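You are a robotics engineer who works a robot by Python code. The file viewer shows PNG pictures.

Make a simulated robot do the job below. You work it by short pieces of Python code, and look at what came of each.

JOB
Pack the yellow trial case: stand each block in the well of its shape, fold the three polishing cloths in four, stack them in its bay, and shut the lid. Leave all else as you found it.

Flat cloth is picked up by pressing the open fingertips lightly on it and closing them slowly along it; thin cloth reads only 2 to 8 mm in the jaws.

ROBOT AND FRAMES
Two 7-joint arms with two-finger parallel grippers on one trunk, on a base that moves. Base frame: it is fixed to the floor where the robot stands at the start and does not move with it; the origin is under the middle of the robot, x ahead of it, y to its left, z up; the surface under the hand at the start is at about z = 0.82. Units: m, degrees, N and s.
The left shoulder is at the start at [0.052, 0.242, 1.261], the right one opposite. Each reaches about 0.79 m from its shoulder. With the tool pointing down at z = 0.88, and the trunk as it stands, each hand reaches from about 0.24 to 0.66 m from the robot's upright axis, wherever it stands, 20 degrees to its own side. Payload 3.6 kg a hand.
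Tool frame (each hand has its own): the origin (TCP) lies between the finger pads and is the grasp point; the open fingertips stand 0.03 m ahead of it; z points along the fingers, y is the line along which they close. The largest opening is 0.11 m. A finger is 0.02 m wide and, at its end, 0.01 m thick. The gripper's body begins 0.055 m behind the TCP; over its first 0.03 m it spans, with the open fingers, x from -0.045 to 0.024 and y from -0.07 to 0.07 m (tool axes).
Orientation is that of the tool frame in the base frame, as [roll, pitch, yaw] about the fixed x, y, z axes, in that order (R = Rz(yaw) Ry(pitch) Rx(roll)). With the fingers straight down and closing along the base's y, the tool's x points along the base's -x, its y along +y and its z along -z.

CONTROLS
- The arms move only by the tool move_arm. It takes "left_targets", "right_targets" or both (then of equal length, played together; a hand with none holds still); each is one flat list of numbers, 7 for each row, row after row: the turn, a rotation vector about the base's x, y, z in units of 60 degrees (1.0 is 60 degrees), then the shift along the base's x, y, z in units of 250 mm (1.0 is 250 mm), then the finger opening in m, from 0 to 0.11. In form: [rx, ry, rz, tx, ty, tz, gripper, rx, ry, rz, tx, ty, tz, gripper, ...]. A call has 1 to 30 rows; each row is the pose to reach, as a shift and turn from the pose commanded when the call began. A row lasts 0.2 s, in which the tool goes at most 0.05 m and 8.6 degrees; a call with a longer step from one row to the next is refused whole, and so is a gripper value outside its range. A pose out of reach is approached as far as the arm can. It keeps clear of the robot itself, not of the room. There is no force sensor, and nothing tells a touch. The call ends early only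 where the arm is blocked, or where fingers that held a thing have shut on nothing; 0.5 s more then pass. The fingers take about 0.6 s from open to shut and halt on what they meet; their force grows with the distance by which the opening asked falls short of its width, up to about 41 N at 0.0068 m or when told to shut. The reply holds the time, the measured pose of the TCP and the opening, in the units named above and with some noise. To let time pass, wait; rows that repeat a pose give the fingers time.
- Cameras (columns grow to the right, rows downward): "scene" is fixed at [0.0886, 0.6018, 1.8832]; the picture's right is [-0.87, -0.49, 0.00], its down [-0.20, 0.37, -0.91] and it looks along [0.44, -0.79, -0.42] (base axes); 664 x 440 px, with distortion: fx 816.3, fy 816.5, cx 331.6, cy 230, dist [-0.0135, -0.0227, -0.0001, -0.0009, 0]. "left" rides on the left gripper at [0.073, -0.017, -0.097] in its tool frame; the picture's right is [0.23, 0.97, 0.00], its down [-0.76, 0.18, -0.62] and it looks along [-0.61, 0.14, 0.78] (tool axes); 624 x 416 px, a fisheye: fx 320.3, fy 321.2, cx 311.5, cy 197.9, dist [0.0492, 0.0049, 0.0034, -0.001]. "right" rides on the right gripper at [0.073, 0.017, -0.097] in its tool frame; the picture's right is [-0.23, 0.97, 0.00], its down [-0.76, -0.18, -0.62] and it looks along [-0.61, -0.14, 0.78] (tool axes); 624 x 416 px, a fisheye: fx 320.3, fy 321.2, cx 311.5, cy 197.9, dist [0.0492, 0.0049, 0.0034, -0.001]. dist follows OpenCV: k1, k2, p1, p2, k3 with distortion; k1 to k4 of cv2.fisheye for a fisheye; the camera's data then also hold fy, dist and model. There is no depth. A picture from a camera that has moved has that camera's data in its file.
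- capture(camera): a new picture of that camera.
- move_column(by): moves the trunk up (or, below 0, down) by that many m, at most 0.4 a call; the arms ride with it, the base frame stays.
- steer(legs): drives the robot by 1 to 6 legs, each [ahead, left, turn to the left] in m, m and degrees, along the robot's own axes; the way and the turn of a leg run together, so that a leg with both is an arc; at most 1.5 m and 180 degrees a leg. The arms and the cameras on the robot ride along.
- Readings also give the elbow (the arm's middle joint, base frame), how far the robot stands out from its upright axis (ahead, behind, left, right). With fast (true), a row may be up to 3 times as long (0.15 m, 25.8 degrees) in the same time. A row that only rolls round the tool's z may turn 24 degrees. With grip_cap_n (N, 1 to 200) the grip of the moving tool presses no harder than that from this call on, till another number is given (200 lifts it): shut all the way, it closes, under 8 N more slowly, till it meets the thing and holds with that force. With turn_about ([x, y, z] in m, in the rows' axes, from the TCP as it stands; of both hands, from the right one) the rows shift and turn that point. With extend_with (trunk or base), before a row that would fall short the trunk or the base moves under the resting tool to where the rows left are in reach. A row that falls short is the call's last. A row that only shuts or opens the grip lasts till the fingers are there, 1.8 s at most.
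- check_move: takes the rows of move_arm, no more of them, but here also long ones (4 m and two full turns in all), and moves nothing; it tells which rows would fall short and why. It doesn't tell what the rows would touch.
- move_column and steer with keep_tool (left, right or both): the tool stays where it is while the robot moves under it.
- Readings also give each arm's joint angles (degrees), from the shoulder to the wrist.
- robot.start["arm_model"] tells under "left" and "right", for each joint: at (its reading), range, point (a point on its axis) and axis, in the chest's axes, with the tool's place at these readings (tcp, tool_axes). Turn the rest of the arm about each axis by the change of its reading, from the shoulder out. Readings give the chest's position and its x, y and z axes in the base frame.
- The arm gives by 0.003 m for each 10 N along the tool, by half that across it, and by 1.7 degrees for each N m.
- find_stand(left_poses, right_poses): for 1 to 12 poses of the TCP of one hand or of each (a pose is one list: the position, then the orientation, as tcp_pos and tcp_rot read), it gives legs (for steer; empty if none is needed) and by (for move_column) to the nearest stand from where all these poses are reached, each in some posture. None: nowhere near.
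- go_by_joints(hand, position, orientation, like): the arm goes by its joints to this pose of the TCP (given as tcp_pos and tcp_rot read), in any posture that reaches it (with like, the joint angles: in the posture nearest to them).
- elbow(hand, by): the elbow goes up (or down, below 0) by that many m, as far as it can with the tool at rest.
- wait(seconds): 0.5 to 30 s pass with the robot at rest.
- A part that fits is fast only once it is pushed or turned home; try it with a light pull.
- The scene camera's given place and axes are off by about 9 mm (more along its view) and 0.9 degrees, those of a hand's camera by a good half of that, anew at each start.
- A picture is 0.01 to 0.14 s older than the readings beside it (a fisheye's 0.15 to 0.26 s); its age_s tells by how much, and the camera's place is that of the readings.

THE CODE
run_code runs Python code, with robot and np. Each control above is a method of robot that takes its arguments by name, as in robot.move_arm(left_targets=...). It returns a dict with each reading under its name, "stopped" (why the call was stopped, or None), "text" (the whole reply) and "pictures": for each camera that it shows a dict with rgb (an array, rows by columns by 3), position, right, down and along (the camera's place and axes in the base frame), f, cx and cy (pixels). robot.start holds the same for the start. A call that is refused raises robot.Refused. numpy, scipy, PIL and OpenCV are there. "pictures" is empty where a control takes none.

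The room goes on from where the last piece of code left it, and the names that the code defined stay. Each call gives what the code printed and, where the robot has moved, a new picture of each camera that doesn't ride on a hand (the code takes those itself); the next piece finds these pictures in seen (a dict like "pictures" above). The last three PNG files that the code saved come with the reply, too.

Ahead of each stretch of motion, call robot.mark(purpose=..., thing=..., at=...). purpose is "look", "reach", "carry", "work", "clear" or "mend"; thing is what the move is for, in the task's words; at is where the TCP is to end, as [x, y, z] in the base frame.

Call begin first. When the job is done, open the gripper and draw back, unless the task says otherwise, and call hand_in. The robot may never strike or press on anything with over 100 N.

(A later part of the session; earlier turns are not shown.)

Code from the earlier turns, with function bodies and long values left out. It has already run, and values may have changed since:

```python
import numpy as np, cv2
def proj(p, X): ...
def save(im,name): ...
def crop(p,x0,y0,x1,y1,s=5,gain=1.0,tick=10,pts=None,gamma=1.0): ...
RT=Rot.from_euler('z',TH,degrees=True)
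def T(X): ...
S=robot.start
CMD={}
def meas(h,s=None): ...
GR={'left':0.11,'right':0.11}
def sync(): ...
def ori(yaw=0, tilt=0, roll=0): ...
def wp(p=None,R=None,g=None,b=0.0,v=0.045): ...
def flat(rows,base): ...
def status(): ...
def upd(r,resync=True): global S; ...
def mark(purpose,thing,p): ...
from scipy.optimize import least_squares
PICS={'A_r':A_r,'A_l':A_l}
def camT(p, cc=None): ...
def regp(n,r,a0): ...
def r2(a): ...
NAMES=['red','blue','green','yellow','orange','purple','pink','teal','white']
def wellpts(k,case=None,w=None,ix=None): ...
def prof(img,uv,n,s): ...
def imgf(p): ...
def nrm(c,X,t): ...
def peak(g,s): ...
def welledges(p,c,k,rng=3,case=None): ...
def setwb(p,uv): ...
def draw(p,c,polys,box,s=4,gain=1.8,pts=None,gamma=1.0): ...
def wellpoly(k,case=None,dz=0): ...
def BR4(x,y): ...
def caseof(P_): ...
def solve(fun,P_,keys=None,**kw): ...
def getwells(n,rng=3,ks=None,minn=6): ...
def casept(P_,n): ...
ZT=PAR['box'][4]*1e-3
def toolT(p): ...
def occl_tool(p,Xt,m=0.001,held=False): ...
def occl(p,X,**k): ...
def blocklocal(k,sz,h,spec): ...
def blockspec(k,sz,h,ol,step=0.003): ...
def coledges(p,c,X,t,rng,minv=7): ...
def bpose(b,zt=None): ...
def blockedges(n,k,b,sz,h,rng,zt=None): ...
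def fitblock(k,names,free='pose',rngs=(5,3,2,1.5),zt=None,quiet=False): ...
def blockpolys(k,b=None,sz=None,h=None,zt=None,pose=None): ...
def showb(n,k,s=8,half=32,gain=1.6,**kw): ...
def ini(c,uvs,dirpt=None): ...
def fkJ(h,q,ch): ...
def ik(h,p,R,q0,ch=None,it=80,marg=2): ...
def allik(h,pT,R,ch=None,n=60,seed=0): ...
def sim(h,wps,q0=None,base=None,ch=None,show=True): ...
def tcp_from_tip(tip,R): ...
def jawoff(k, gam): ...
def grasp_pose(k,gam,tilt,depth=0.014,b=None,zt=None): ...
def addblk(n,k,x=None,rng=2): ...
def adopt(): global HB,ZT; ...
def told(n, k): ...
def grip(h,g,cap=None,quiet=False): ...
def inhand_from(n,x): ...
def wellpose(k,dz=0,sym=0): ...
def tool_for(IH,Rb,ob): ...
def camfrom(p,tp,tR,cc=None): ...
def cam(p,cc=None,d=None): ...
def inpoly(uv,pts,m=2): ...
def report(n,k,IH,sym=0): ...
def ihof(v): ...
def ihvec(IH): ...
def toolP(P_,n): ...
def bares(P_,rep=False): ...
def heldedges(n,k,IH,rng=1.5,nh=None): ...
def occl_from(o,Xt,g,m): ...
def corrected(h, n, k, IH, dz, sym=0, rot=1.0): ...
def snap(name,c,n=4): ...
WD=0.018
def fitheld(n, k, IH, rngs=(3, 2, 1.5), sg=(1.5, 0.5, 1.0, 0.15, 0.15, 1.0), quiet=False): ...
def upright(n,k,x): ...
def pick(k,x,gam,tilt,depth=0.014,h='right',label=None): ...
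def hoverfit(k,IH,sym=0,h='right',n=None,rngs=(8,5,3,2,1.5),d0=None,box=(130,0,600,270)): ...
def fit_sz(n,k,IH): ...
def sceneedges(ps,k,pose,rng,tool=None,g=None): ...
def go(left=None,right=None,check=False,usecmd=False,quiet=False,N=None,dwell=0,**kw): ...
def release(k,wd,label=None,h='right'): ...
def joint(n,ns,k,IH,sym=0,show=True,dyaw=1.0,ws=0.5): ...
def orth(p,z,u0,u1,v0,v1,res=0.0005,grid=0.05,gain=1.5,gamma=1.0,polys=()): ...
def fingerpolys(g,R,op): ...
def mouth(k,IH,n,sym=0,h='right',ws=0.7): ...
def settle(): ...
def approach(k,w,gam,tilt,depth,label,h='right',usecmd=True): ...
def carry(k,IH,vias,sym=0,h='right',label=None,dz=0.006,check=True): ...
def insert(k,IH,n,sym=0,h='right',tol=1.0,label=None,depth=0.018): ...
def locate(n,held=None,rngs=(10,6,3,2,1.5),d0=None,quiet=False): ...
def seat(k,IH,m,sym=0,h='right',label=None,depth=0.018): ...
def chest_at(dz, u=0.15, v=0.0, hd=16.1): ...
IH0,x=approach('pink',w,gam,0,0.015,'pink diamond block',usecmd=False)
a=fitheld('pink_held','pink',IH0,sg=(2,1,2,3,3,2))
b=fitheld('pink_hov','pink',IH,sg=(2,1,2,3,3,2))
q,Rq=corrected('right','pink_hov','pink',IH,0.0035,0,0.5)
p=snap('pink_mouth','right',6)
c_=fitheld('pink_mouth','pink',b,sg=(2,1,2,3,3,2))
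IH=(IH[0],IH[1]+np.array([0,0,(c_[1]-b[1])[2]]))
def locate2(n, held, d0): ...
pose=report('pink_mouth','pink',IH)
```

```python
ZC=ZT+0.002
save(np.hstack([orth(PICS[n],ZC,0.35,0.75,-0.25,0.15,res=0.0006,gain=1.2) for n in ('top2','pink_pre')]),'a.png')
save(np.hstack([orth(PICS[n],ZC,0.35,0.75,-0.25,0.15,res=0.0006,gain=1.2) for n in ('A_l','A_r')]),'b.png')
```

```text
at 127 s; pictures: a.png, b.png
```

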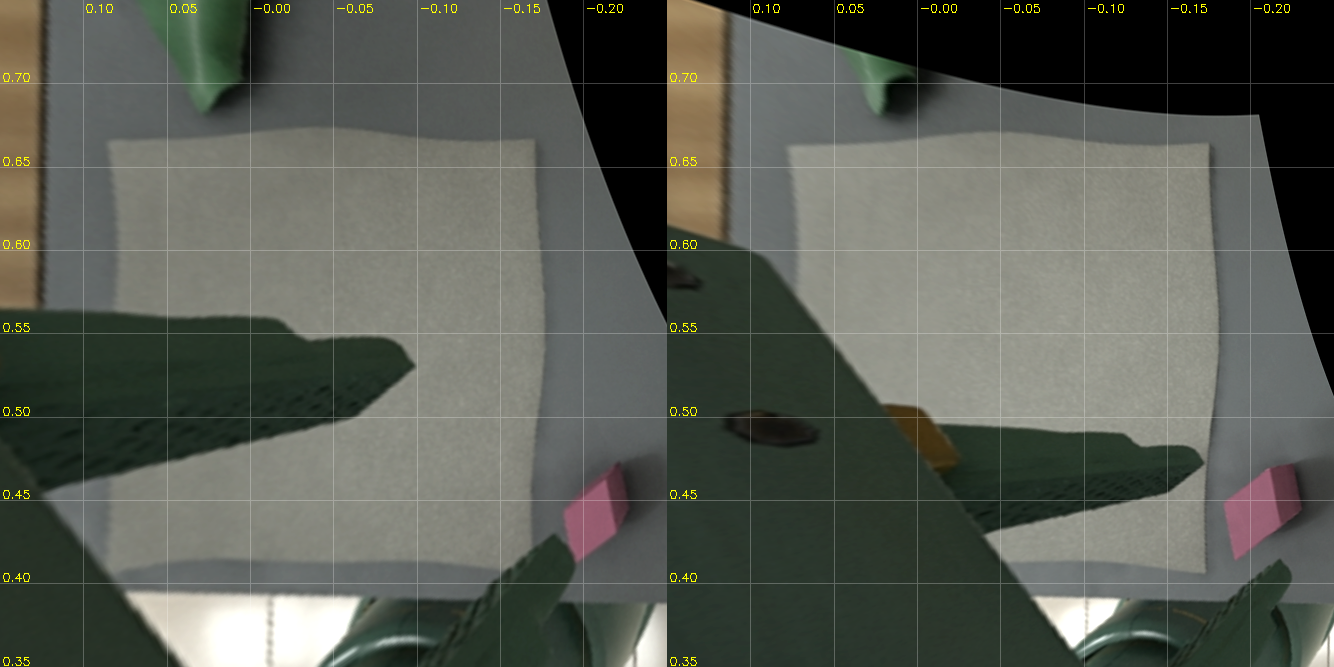

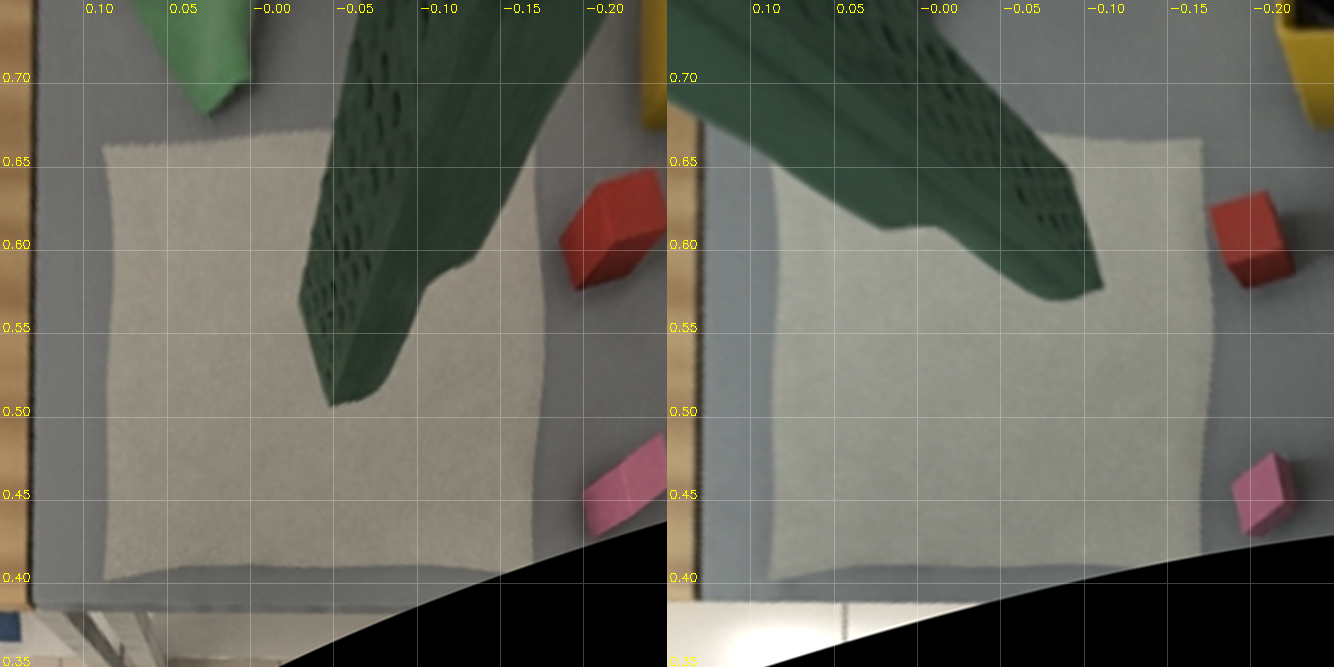

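```python
TIP=0.03
RR_=ori(90,0); RL_=ori(-90,0)
def tipwp(u,v,z,R,g=None,b=0.0,vel=0.045): return wp(tcp_from_tip([u,v,z],R),R,g,b,vel)
p0=T(CMD['right'][0])
wr=[wp(p0+[0,0,0.05],b=0.025,v=0.03,g=0.031),wp([0.58,-0.2,0.96],b=0.05),tipwp(0.424,-0.148,0.865,RR_,0.042)]
wl=[wp([0.47,0.12,1.0],ori(-55,0),b=0.06),tipwp(0.424,0.066,0.865,RL_,0.042)]
def arc(u0,u1,v,R,h,z0,z1,n=8):
    return [tipwp(u0+(u1-u0)*(1-np.cos(t))/2,v,z0+(z1-z0)*t/np.pi+h*np.sin(t),R,vel=0.03) for t in np.linspace(0,np.pi,n+1)[1:]]
wr2=wr+[tipwp(0.424,-0.148,0.818,RR_)]+arc(0.443,0.63,-0.148,RR_,0.075,0.82,0.832)
wl2=wl+[tipwp(0.424,0.066,0.818,RL_)]+arc(0.443,0.63,0.066,RL_,0.075,0.82,0.832)
go(right=wr2,left=wl2,check=True); sim('right',wr); sim('right',wr2); sim('left',wl); sim('left',wl2)
```

```text
24 rows: every row is in reach
sim err 0.0 q [  64.   49. -100.  137.   81. -100.   38.] elbow [ 0.44  -0.432  1.139] min v -0.454
sim err 0.0 q [ 67.  38. -89.  92.  93. -89.  -1.] elbow [ 0.479 -0.379  1.139] min v -0.453
sim err 0.0 q [  83.   15. -115.  120.   90.  -86.   40.] elbow [0.468 0.335 1.183] min v 0.335
sim err 0.0 q [  78.    6. -104.   68.  102.  -82.   -6.] elbow [0.472 0.283 1.16 ] min v 0.283
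at 127 s; pictures: scene
```

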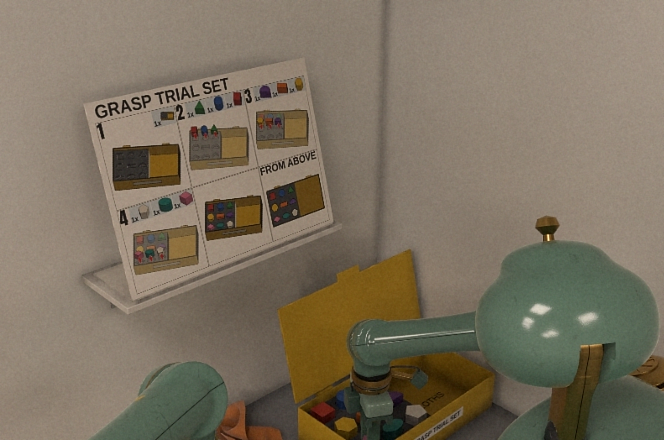

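```python
release('pink',0.031,'pink diamond block')
mark('reach','beige polishing cloth',wr[-1]['p'])
r=go(right=wr,left=wl,usecmd=True); settle()
pr=snap('c1r','right',6); pl_=snap('c1l','left',6); ps=snap('c1s','scene',6)
def tippolys(h,op=None,at=None):
    tp,tR=meas(h); return fingerpolys(T(tp) if at is None else at,tR,op or S[h+'_grip_width'])
pls=tippolys('right')+tippolys('left')
save(np.hstack([orth(pl_,ZC,0.35,0.6,-0.08,0.17,res=0.0004,gain=1.2,polys=pls,grid=0.02),orth(pr,ZC,0.35,0.6,-0.25,0.0,res=0.0004,gain=1.2,polys=pls,grid=0.02)]),'a.png')
save(np.vstack([crop(pr,0,0,624,280,2,1.3,20),crop(pl_,0,0,624,280,2,1.3,20)]),'b.png')
save(draw(ps,cam(ps),[blockpolys(k,pose=wellpose(k,-WD))[0] for k in NAMES],np.array([290,360,450,440]),8,1.8),'c.png')
```

```text
left T [0.4242 0.0657 0.895 ] ypr [-89.7  -0.   -0.1] g 0.0422 elb [0.47  0.332 1.187] q [83.6, 14.9, -115.6, 119.7, 90.0, -85.3, 40.2]
right T [ 0.4233 -0.1476  0.8953] ypr [89.9 -0.1 -0.5] g 0.0414 elb [ 0.439 -0.432  1.137] q [62.8, 49.4, -99.6, 137.1, 81.1, -100.8, 39.3]
t 131.2 chest [0.184  0.0037 1.2623] stopped None
at 132 s; pictures: scene, a.png, b.png, c.png
```

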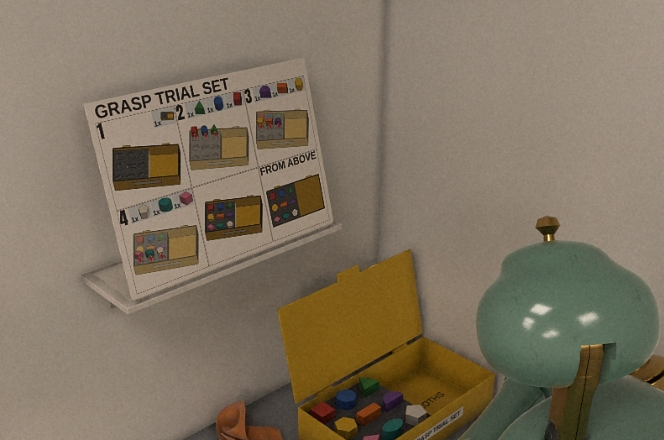

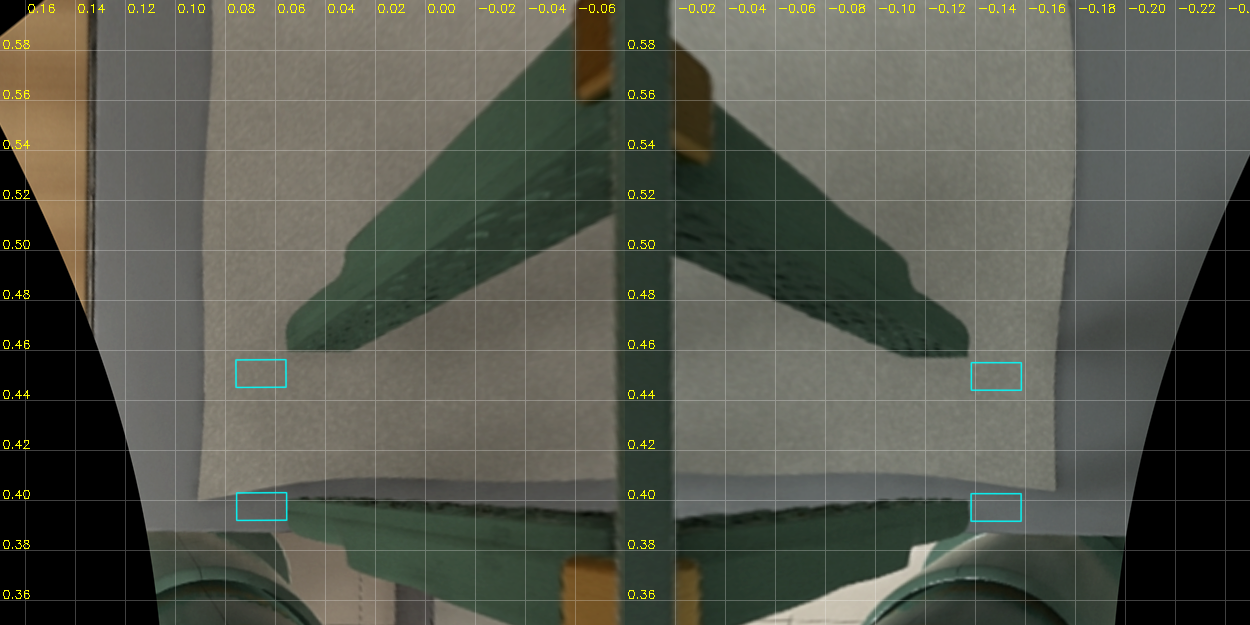

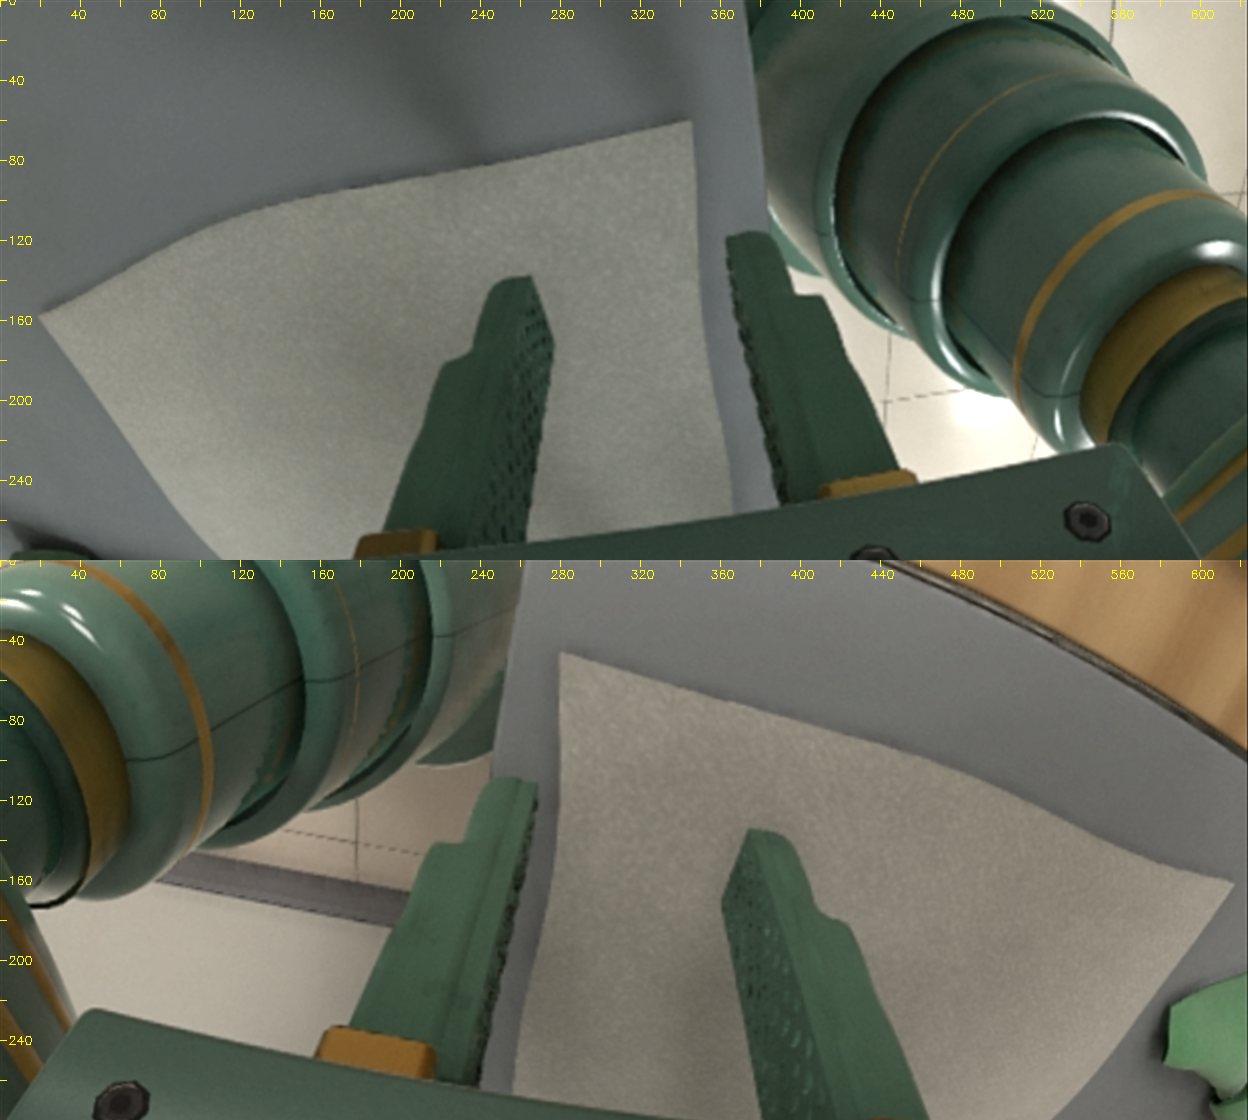

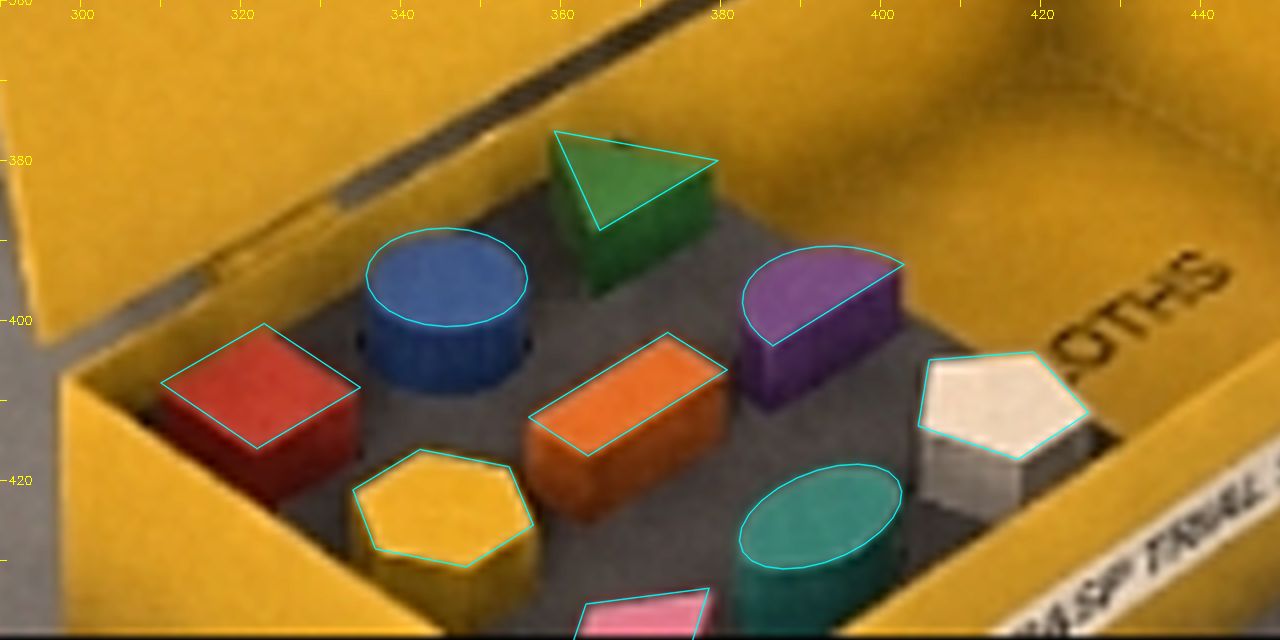

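```python
UR,VR,UL,VL=0.422,-0.153,0.420,0.069
mark('reach','beige polishing cloth',[UR,VR,0.8475])
r=go(right=[tipwp(UR,VR,0.828,RR_,vel=0.025),tipwp(UR,VR,0.8175,RR_,vel=0.006)],left=[tipwp(UL,VL,0.828,RL_,vel=0.025),tipwp(UL,VL,0.8175,RL_,vel=0.006)])
```

```text
left T [0.4199 0.0688 0.8494] ypr [-90.2  -0.1   0.3] g 0.0418 elb [0.46  0.331 1.154] q [77.3, 14.7, -118.3, 114.8, 82.3, -82.7, 37.8]
right T [ 0.4224 -0.1531  0.8506] ypr [89.8 -0.2 -0.1] g 0.041 elb [ 0.425 -0.431  1.117] q [56.9, 49.1, -100.6, 130.6, 72.8, -94.5, 33.5]
t 133.0 chest [0.183  0.0039 1.2624] stopped None
at 133 s; pictures: scene
```

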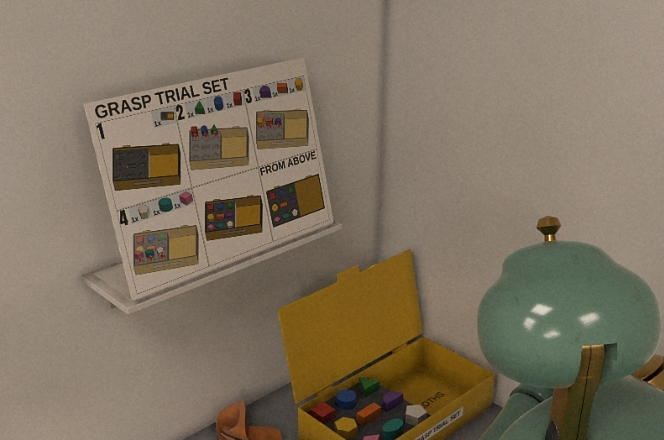

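```python
def rawrows(hs,**kw):
    # hs: hand -> list of (tcp in table frame, R, opening), from the commanded pose
    rows={h:[(RT.apply(p),R,g) for p,R,g in v] for h,v in hs.items()}
    r=robot.move_arm(**{h+'_targets':flat(rows[h],CMD[h]) for h in rows},**kw); upd(r,False)
    for h in rows: CMD[h]=rows[h][-1][:2]; GR[h]=rows[h][-1][2]
    if r['stopped']: print(r['text']); sync()
    return r
def gather(h,dirv,comp=1.0,dz=0.0,g0=None,n=5):
    # close from g0 while the hand follows along dirv so that the finger on that side stays
    p0=T(CMD[h][0]); R=CMD[h][1]; g0=g0 or GR[h]; dirv=np.array(dirv,float); out=[]
    for g in list(np.linspace(g0,0.014,n+1)[1:])+[0.0,0.0,0.0]:
        out.append((p0+dirv*comp*(g0-max(g,0.005))/2+[0,0,dz],R,g))
    return out
mark('work','beige polishing cloth',[UR+0.018,VR,0.85])
r=rawrows({'right':gather('right',[1,0,0],dz=0.001),'left':gather('left',[1,0,0])},grip_cap_n=20); status()
pr=snap('c2r','right',4); pl_=snap('c2l','left',4)
save(np.vstack([crop(pr,100,20,500,260,3,1.5,20),crop(pl_,120,20,520,260,3,1.5,20)]),'b.png')
```

```text
left T [0.4377 0.0686 0.8494] ypr [-90.3  -0.1   0.2] g 0.0023 elb [0.461 0.332 1.157] q [77.9, 14.9, -117.3, 111.9, 84.1, -81.6, 33.7]
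right T [ 0.4405 -0.1528  0.8508] ypr [89.9 -0.1 -0. ] g 0.0027 elb [ 0.429 -0.43   1.121] q [58.2, 48.9, -99.4, 128.0, 75.0, -93.1, 30.0]
t 134.9 chest [0.183  0.0037 1.2622] stopped None
at 135 s; pictures: scene, b.png
```

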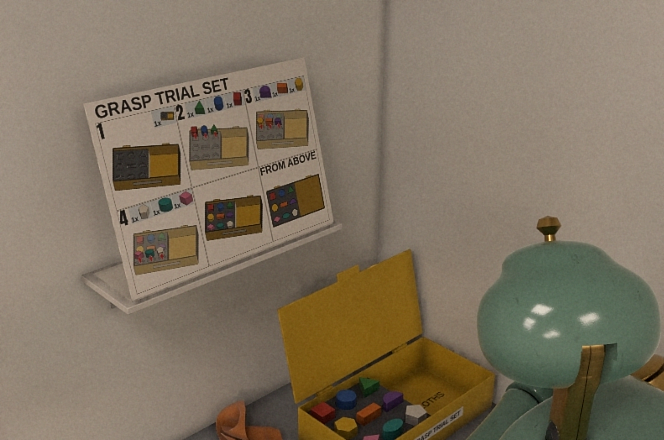

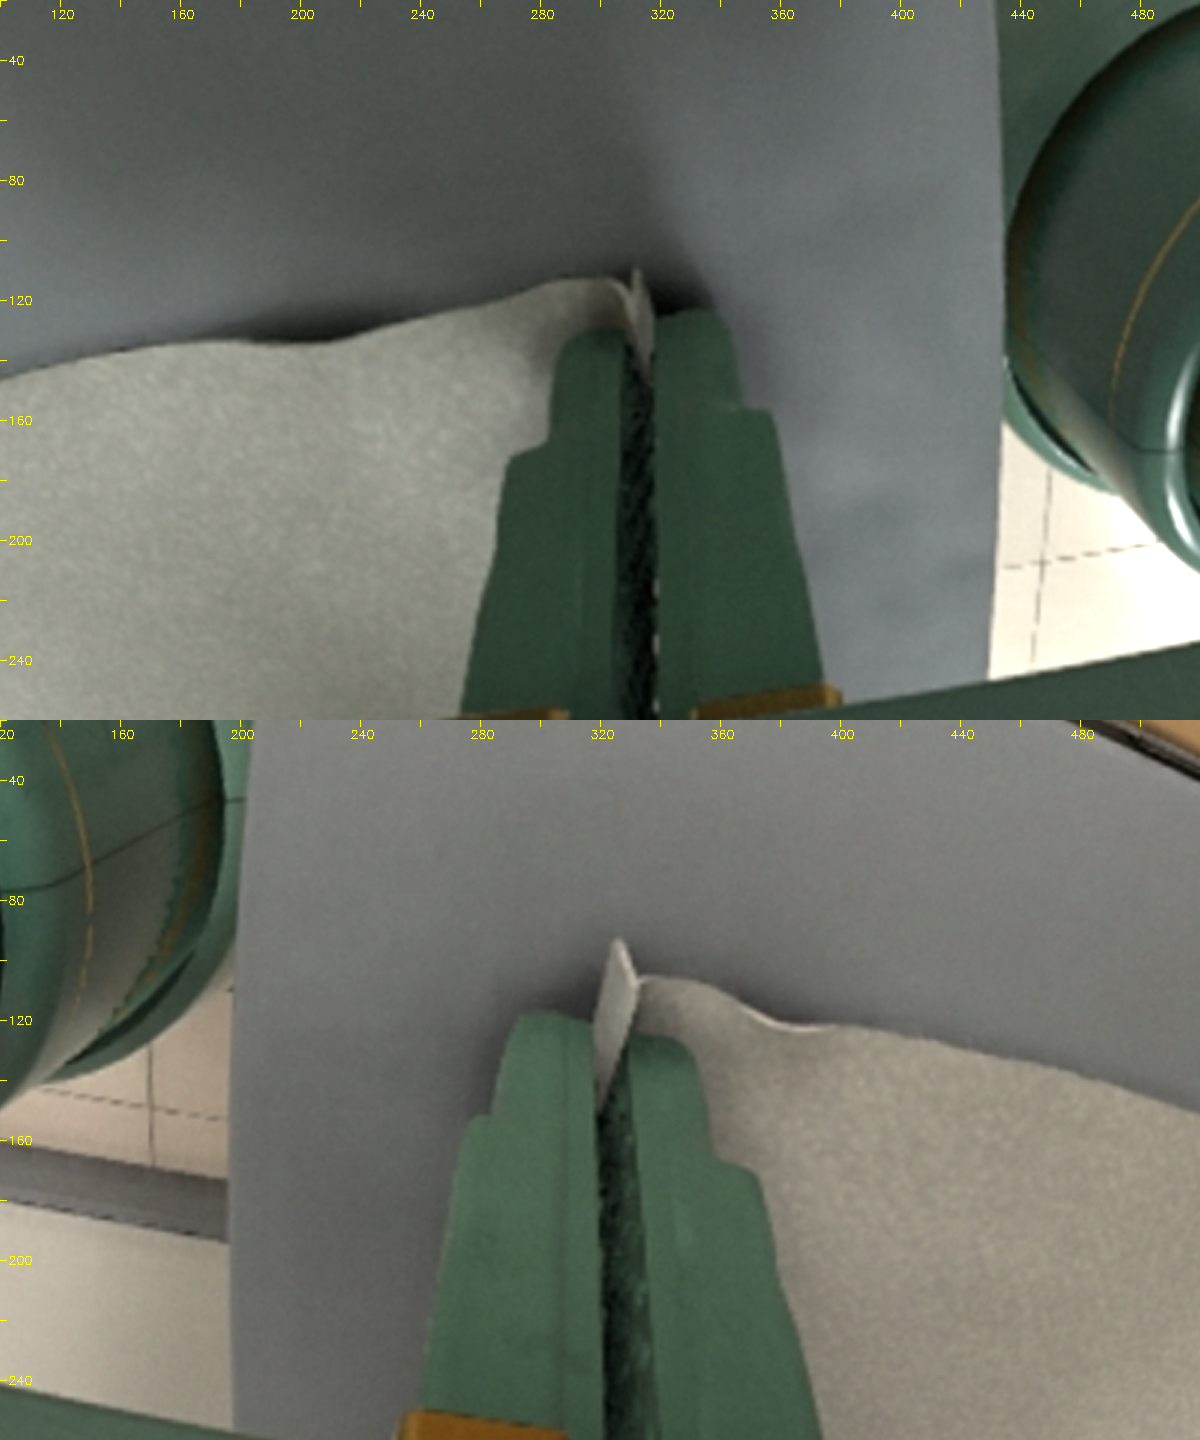

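```python
def arcpts(u0,u1,h,z0,z1,t1=np.pi,n=8):
    ts=np.linspace(0,t1,n+1)[1:]
    return [(u0+(u1-u0)*(1-np.cos(t))/2,z0+(z1-z0)*t/np.pi+h*np.sin(t)) for t in ts]
A=arcpts(0.44,0.64,0.085,0.821,0.83,np.radians(155))
mark('work','beige polishing cloth',[A[-1][0],VR,A[-1][1]+0.03])
r=go(right=[tipwp(u,VR,z,RR_,vel=0.025) for u,z in A],left=[tipwp(u-0.002,VL,z,RL_,vel=0.025) for u,z in A],usecmd=True); settle()
def both(name,box=(0,0,624,280),s=2,gain=1.4):
    a=snap(name+'r','right',4); b=snap(name+'l','left',4)
    save(np.vstack([crop(a,*box,s,gain,20),crop(b,*box,s,gain,20)]),'b.png'); return a,b
pr,pl_=both('c3')
pls=tippolys('right')+tippolys('left')
save(np.hstack([orth(pl_,ZC,0.45,0.72,-0.08,0.17,res=0.0004,gain=1.2,polys=pls,grid=0.02),orth(pr,ZC,0.45,0.72,-0.25,0.0,res=0.0004,gain=1.2,polys=pls,grid=0.02)]),'a.png')
```

```text
left T [0.6279 0.069  0.8946] ypr [-90.3   0.1   0.2] g 0.0027 elb [0.477 0.297 1.184] q [82.1, 8.6, -104.6, 74.3, 105.6, -83.8, -3.3]
right T [ 0.6316 -0.1535  0.8945] ypr [89.9  0.1  0.1] g 0.0027 elb [ 0.48  -0.39   1.155] q [70.3, 40.7, -87.9, 95.7, 97.7, -93.3, 0.9]
t 137.8 chest [0.184  0.0038 1.2622] stopped None
at 138 s; pictures: scene, b.png, a.png
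```

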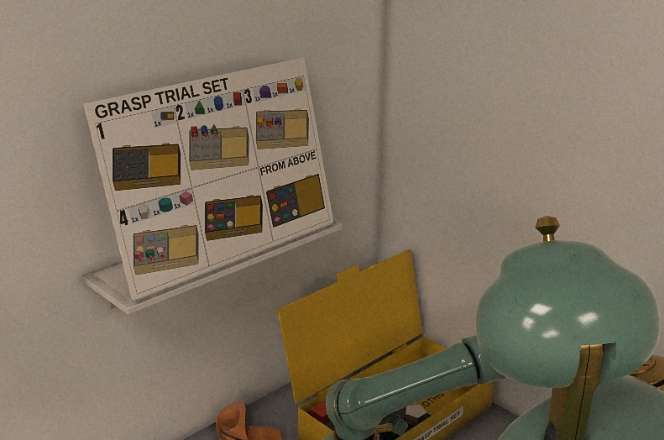

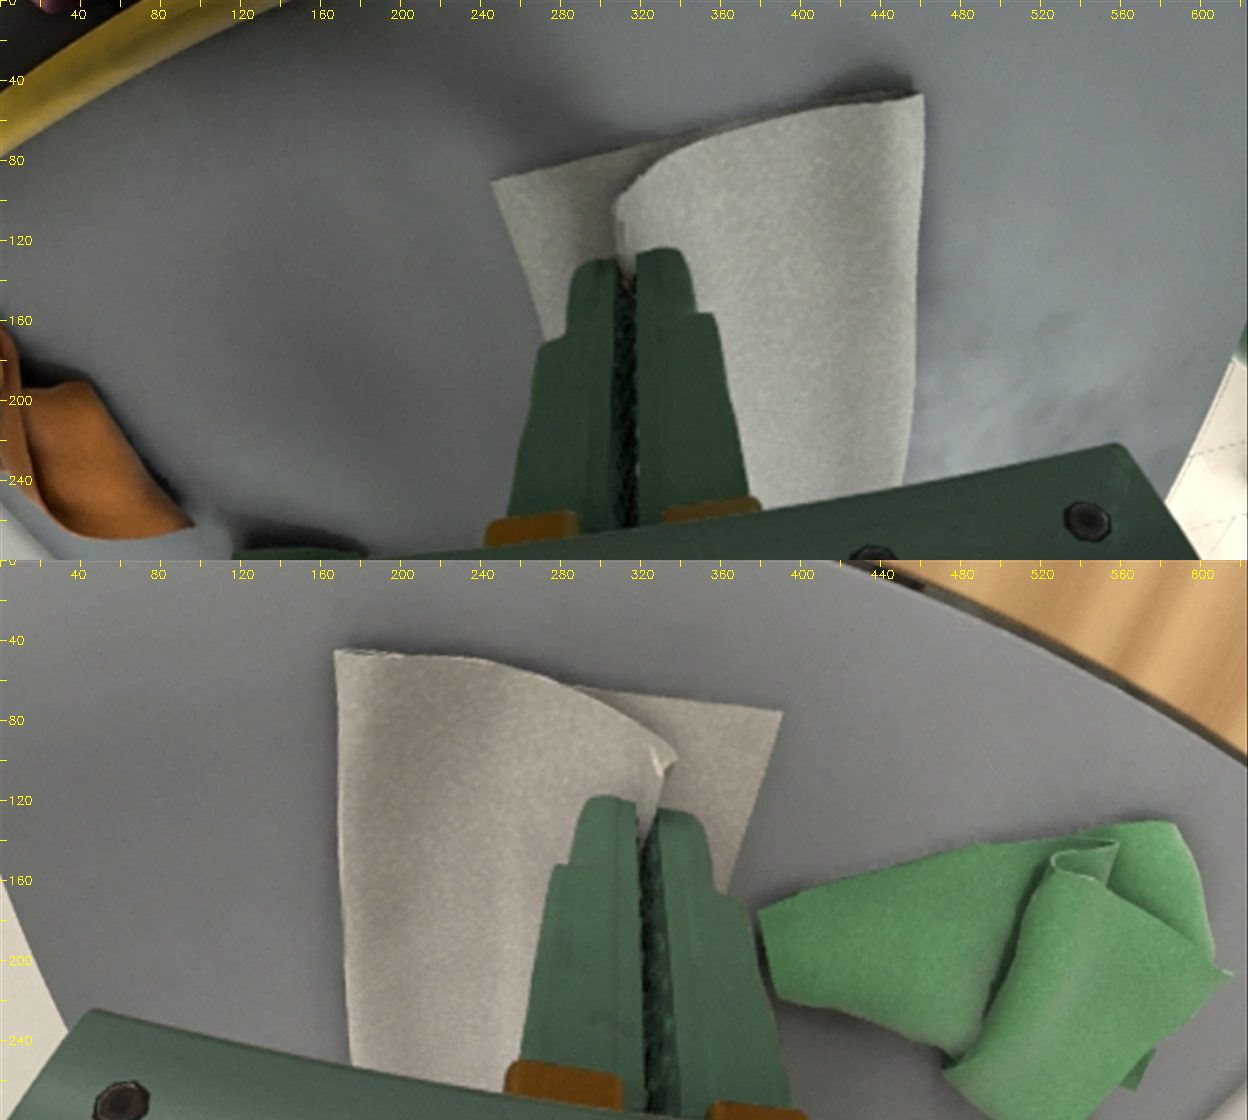

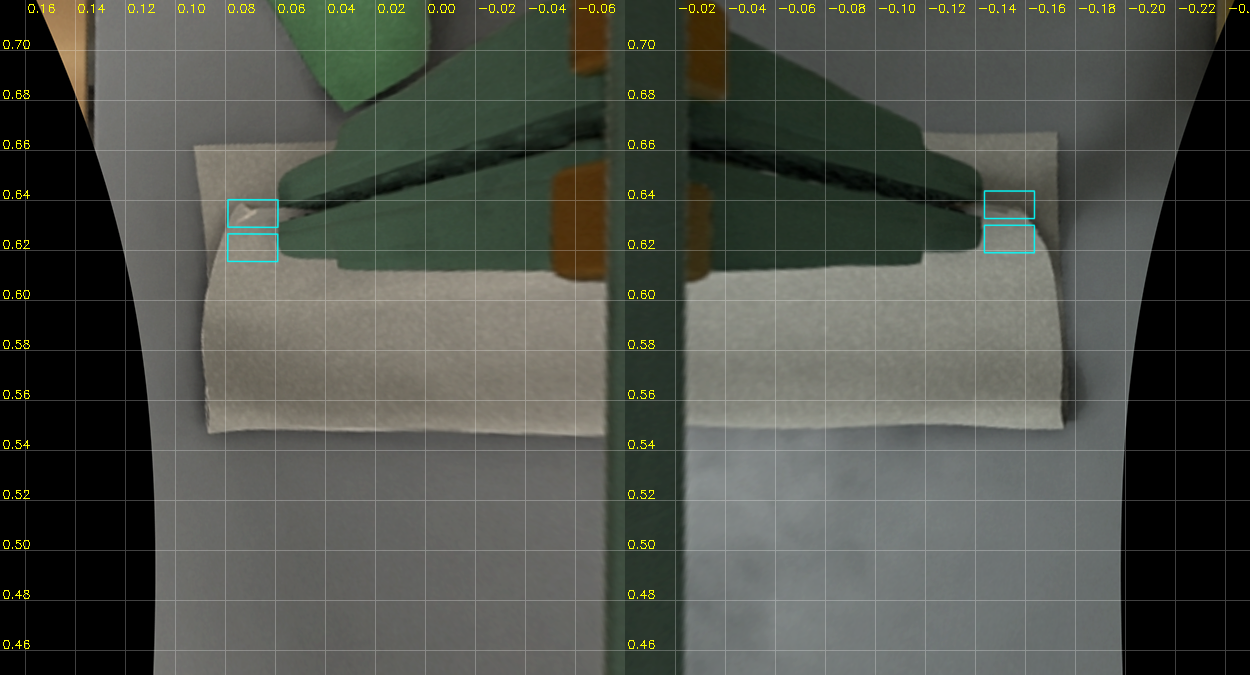

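```python
mark('work','beige polishing cloth',[0.647,VR-0.001,0.86])
r=go(right=[tipwp(0.647,VR-0.001,0.829,RR_,vel=0.015)],left=[tipwp(0.644,VL+0.002,0.829,RL_,vel=0.015)],usecmd=True,quiet=True)
mark('clear','beige polishing cloth',[0.65,VR,0.93])
def letgo(h,g,moves):
    p0=T(CMD[h][0]); R=CMD[h][1]; return [(p0,R,g)]+[(p0+np.array(m),R,g) for m in moves]
mv=[[0,0,0],[0.003,0,0.008],[0.008,0,0.025],[0.008,0,0.05],[0.005,0,0.07]]
r=rawrows({'right':letgo('right',0.035,mv),'left':letgo('left',0.035,mv)}); settle(); status()
pr,pl_=both('c4')
save(np.hstack([orth(pl_,ZC,0.45,0.72,-0.08,0.17,res=0.0004,gain=1.2,grid=0.02),orth(pr,ZC,0.45,0.72,-0.25,0.0,res=0.0004,gain=1.2,grid=0.02)]),'a.png')
```

```text
left T [0.6486 0.0708 0.9287] ypr [-90.3   0.    0.2] g 0.0346 elb [0.481 0.294 1.199] q [84.7, 8.1, -101.5, 71.6, 109.9, -88.6, -4.9]
right T [ 0.6529 -0.1542  0.9285] ypr [89.9  0.1  0.2] g 0.0346 elb [ 0.488 -0.386  1.171] q [74.3, 40.1, -86.4, 93.5, 103.4, -97.5, 0.1]
t 142.0 chest [0.1843 0.0037 1.2622] stopped None
at 142 s; pictures: scene, b.png, a.png
```

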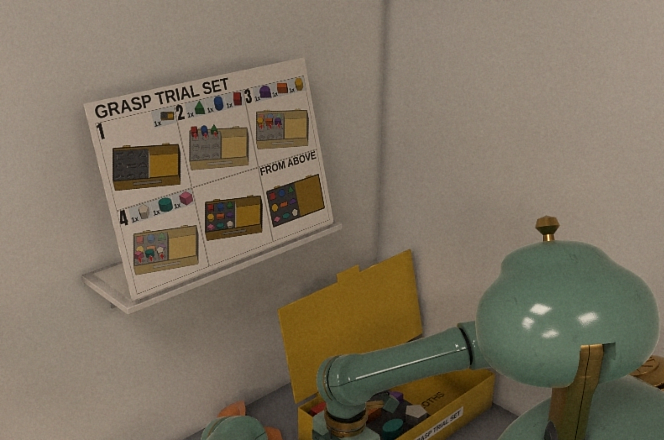

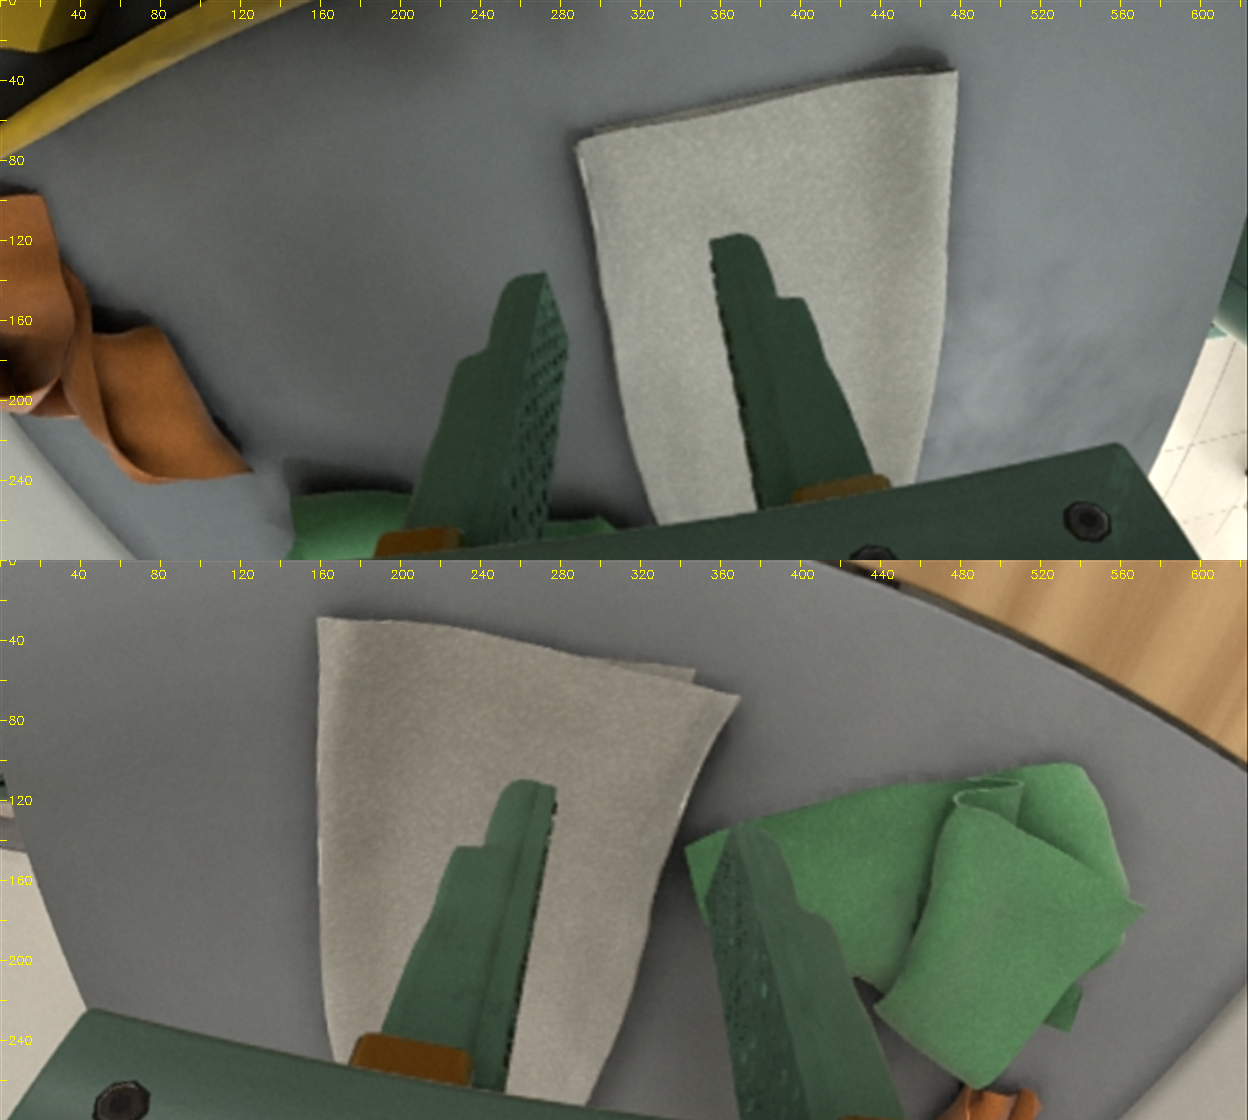

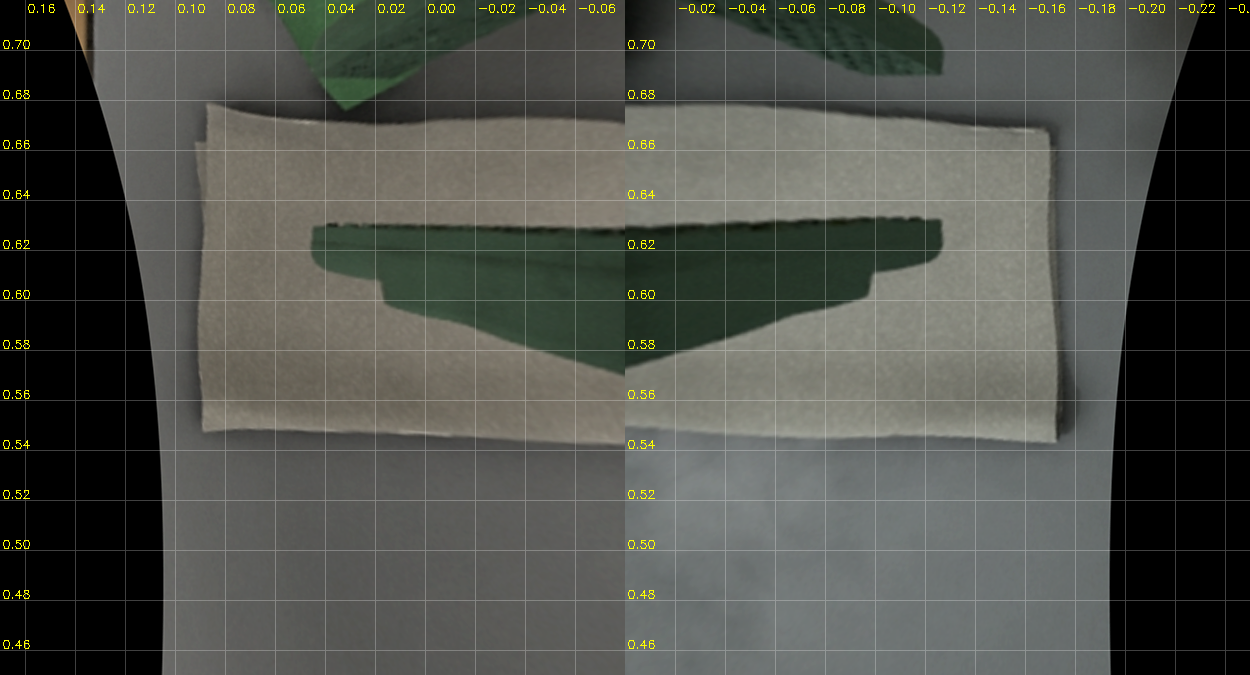

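```python
R0_=ori(0,0)
UF=0.606
wr=[tipwp(0.63,-0.152,0.9,ori(45,0),0.042,b=0.02),tipwp(UF,-0.155,0.855,R0_,0.042)]
wl=[wp([0.58,0.22,1.03],ori(-80,0),0.06)]
w2=wr+[tipwp(UF,-0.155,0.818,R0_)]+[tipwp(UF,v,z,R0_) for v,z in arcpts(-0.137,0.068,0.085,0.821,0.835)]
go(right=w2,check=True); go(left=wl,check=True); sim('right',w2)
mark('reach','beige polishing cloth',wr[-1]['p'])
r=go(right=wr,left=wl); settle()
pr,pl_=both('c5')
save(np.hstack([orth(pl_,ZC,0.5,0.72,-0.22,0.12,res=0.0005,gain=1.2,grid=0.02),orth(pr,ZC,0.5,0.72,-0.22,0.12,res=0.0005,gain=1.2,grid=0.02,polys=tippolys('right'))]),'a.png')
```

```text
21 rows: right hand would fall short: row 18, 19, 20, 21 (row 18: the arm would meet the other arm; short by 0.026 m and 0.0 degrees; the last pose is in reach with the trunk moved by -0.2 m; with extend_with the robot looks for a place from which the rows are in reach)
6 rows: every row is in reach
sim err 0.0001 q [ 72.   4. -96.  70.  97. -91. 103.] elbow [ 0.513 -0.195  1.134] min v -0.399
left T [0.5799 0.2202 1.0302] ypr [-79.9  -0.2  -0. ] g 0.0597 elb [0.414 0.452 1.273] q [99.1, 40.0, -102.7, 106.8, 118.8, -95.4, 9.2]
right T [ 0.6064 -0.1546  0.8852] ypr [-0.1 -0.2  0. ] g 0.0414 elb [ 0.478 -0.399  1.166] q [73.2, 42.5, -95.4, 100.7, 95.7, -87.8, 93.8]
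t 145.1 chest [0.1841 0.0039 1.2632] stopped None
at 146 s; pictures: scene, b.png, a.png
```

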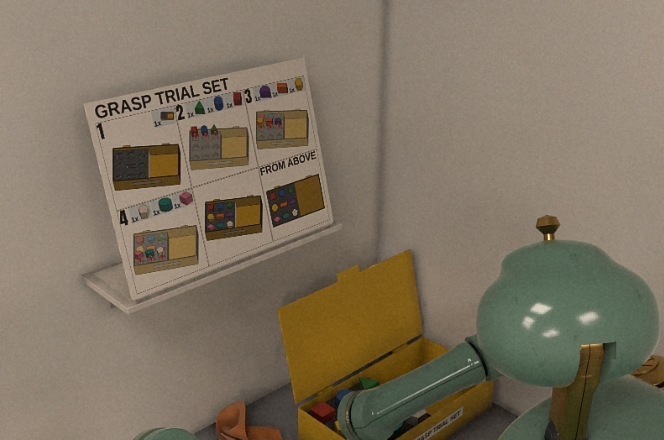

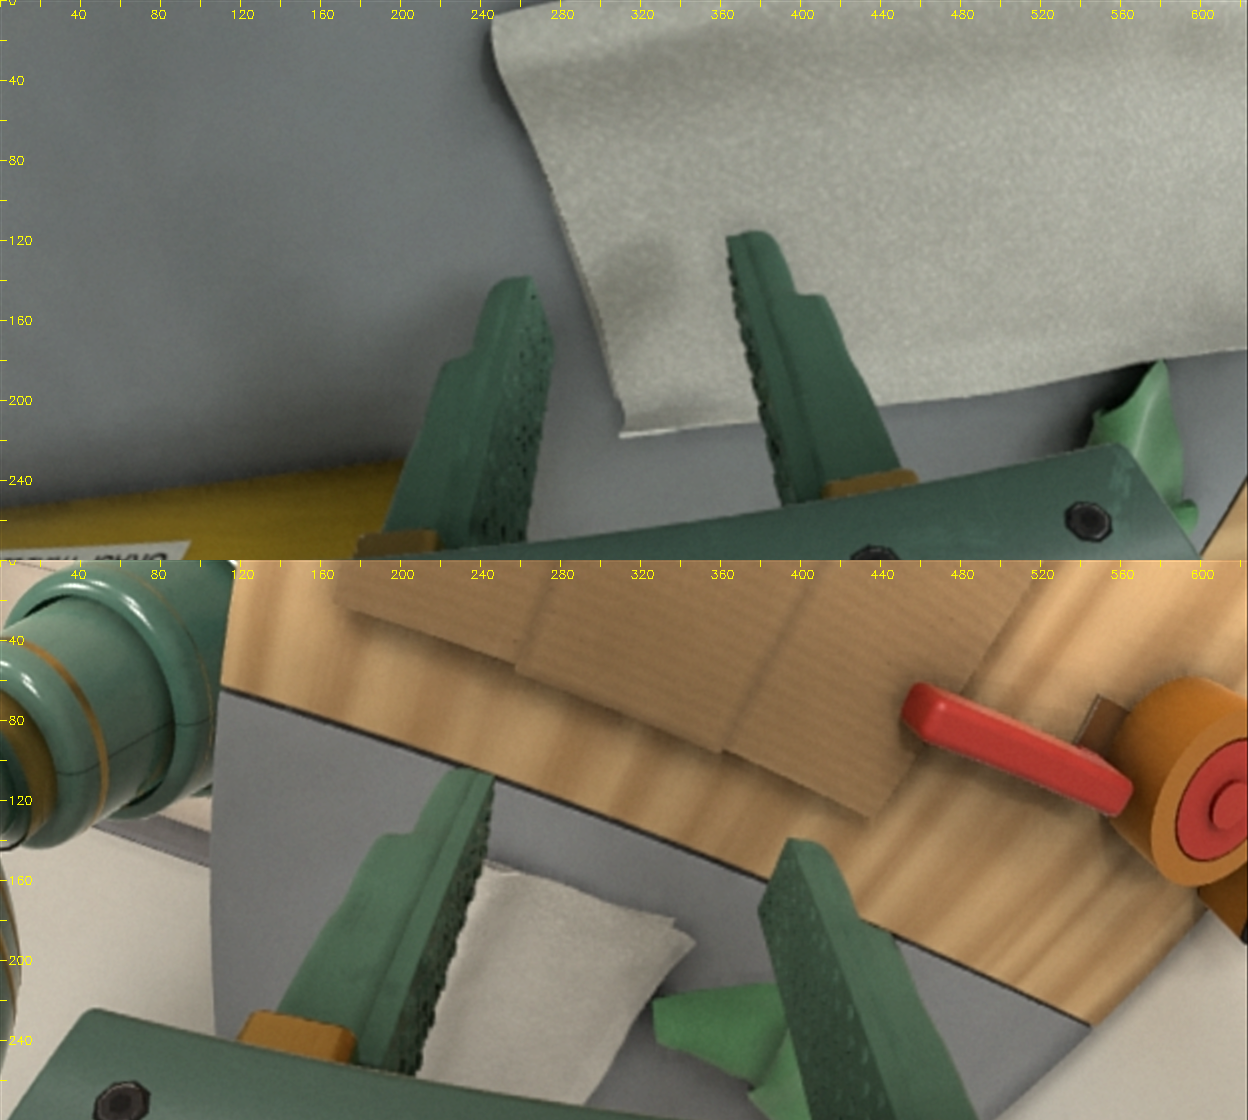

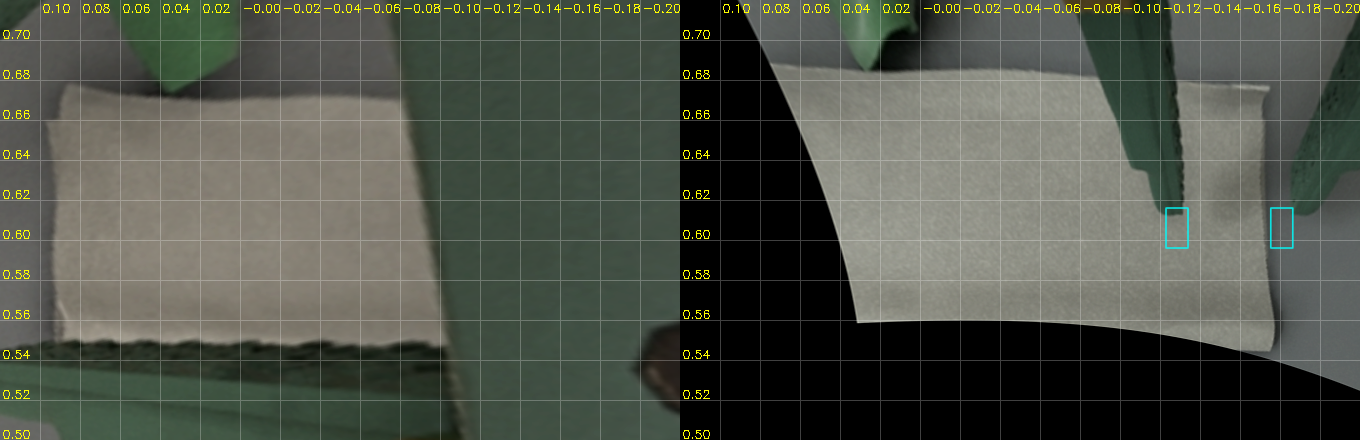

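```python
Rr=ori(0,0,3); VF=-0.157
mark('reach','beige polishing cloth',[UF,VF,0.849])
r=go(right=[tipwp(UF,VF,0.831,Rr,vel=0.02),tipwp(UF,VF,0.819,Rr,vel=0.006)],usecmd=True); print('cmd',T(CMD['right'][0]))
mark('work','beige polishing cloth',[UF,VF+0.018,0.849])
r=rawrows({'right':gather('right',[0,1,0])},grip_cap_n=20); status()
pr=snap('c6r','right',4)
save(crop(pr,100,0,520,260,3,1.5,20),'b.png')
```

```text
left T [0.5801 0.2201 1.03  ] ypr [-79.9  -0.2  -0.1] g 0.0597 elb [0.415 0.45  1.273] q [99.0, 39.9, -102.7, 106.6, 118.8, -95.4, 9.1]
right T [ 0.6064 -0.1581  0.8517] ypr [ 0.  -0.1  2.9] g 0.0414 elb [ 0.469 -0.4    1.147] q [68.2, 42.6, -94.2, 96.9, 91.1, -80.8, 87.6]
t 146.7 chest [0.1836 0.004  1.2633] stopped None
cmd [ 0.606  -0.1586  0.849 ]
left T [0.5801 0.2202 1.0299] ypr [-79.9  -0.2  -0.1] g 0.0597 elb [0.415 0.45  1.273] q [99.0, 39.9, -102.7, 106.6, 118.8, -95.4, 9.1]
right T [ 0.6058 -0.1397  0.8518] ypr [0.3 0.2 3.2] g 0.0049 elb [ 0.475 -0.388  1.144] q [68.2, 40.2, -94.2, 96.4, 90.6, -81.2, 89.5]
t 148.8 chest [0.1836 0.0041 1.2632] stopped None
at 149 s; pictures: scene, b.png
```

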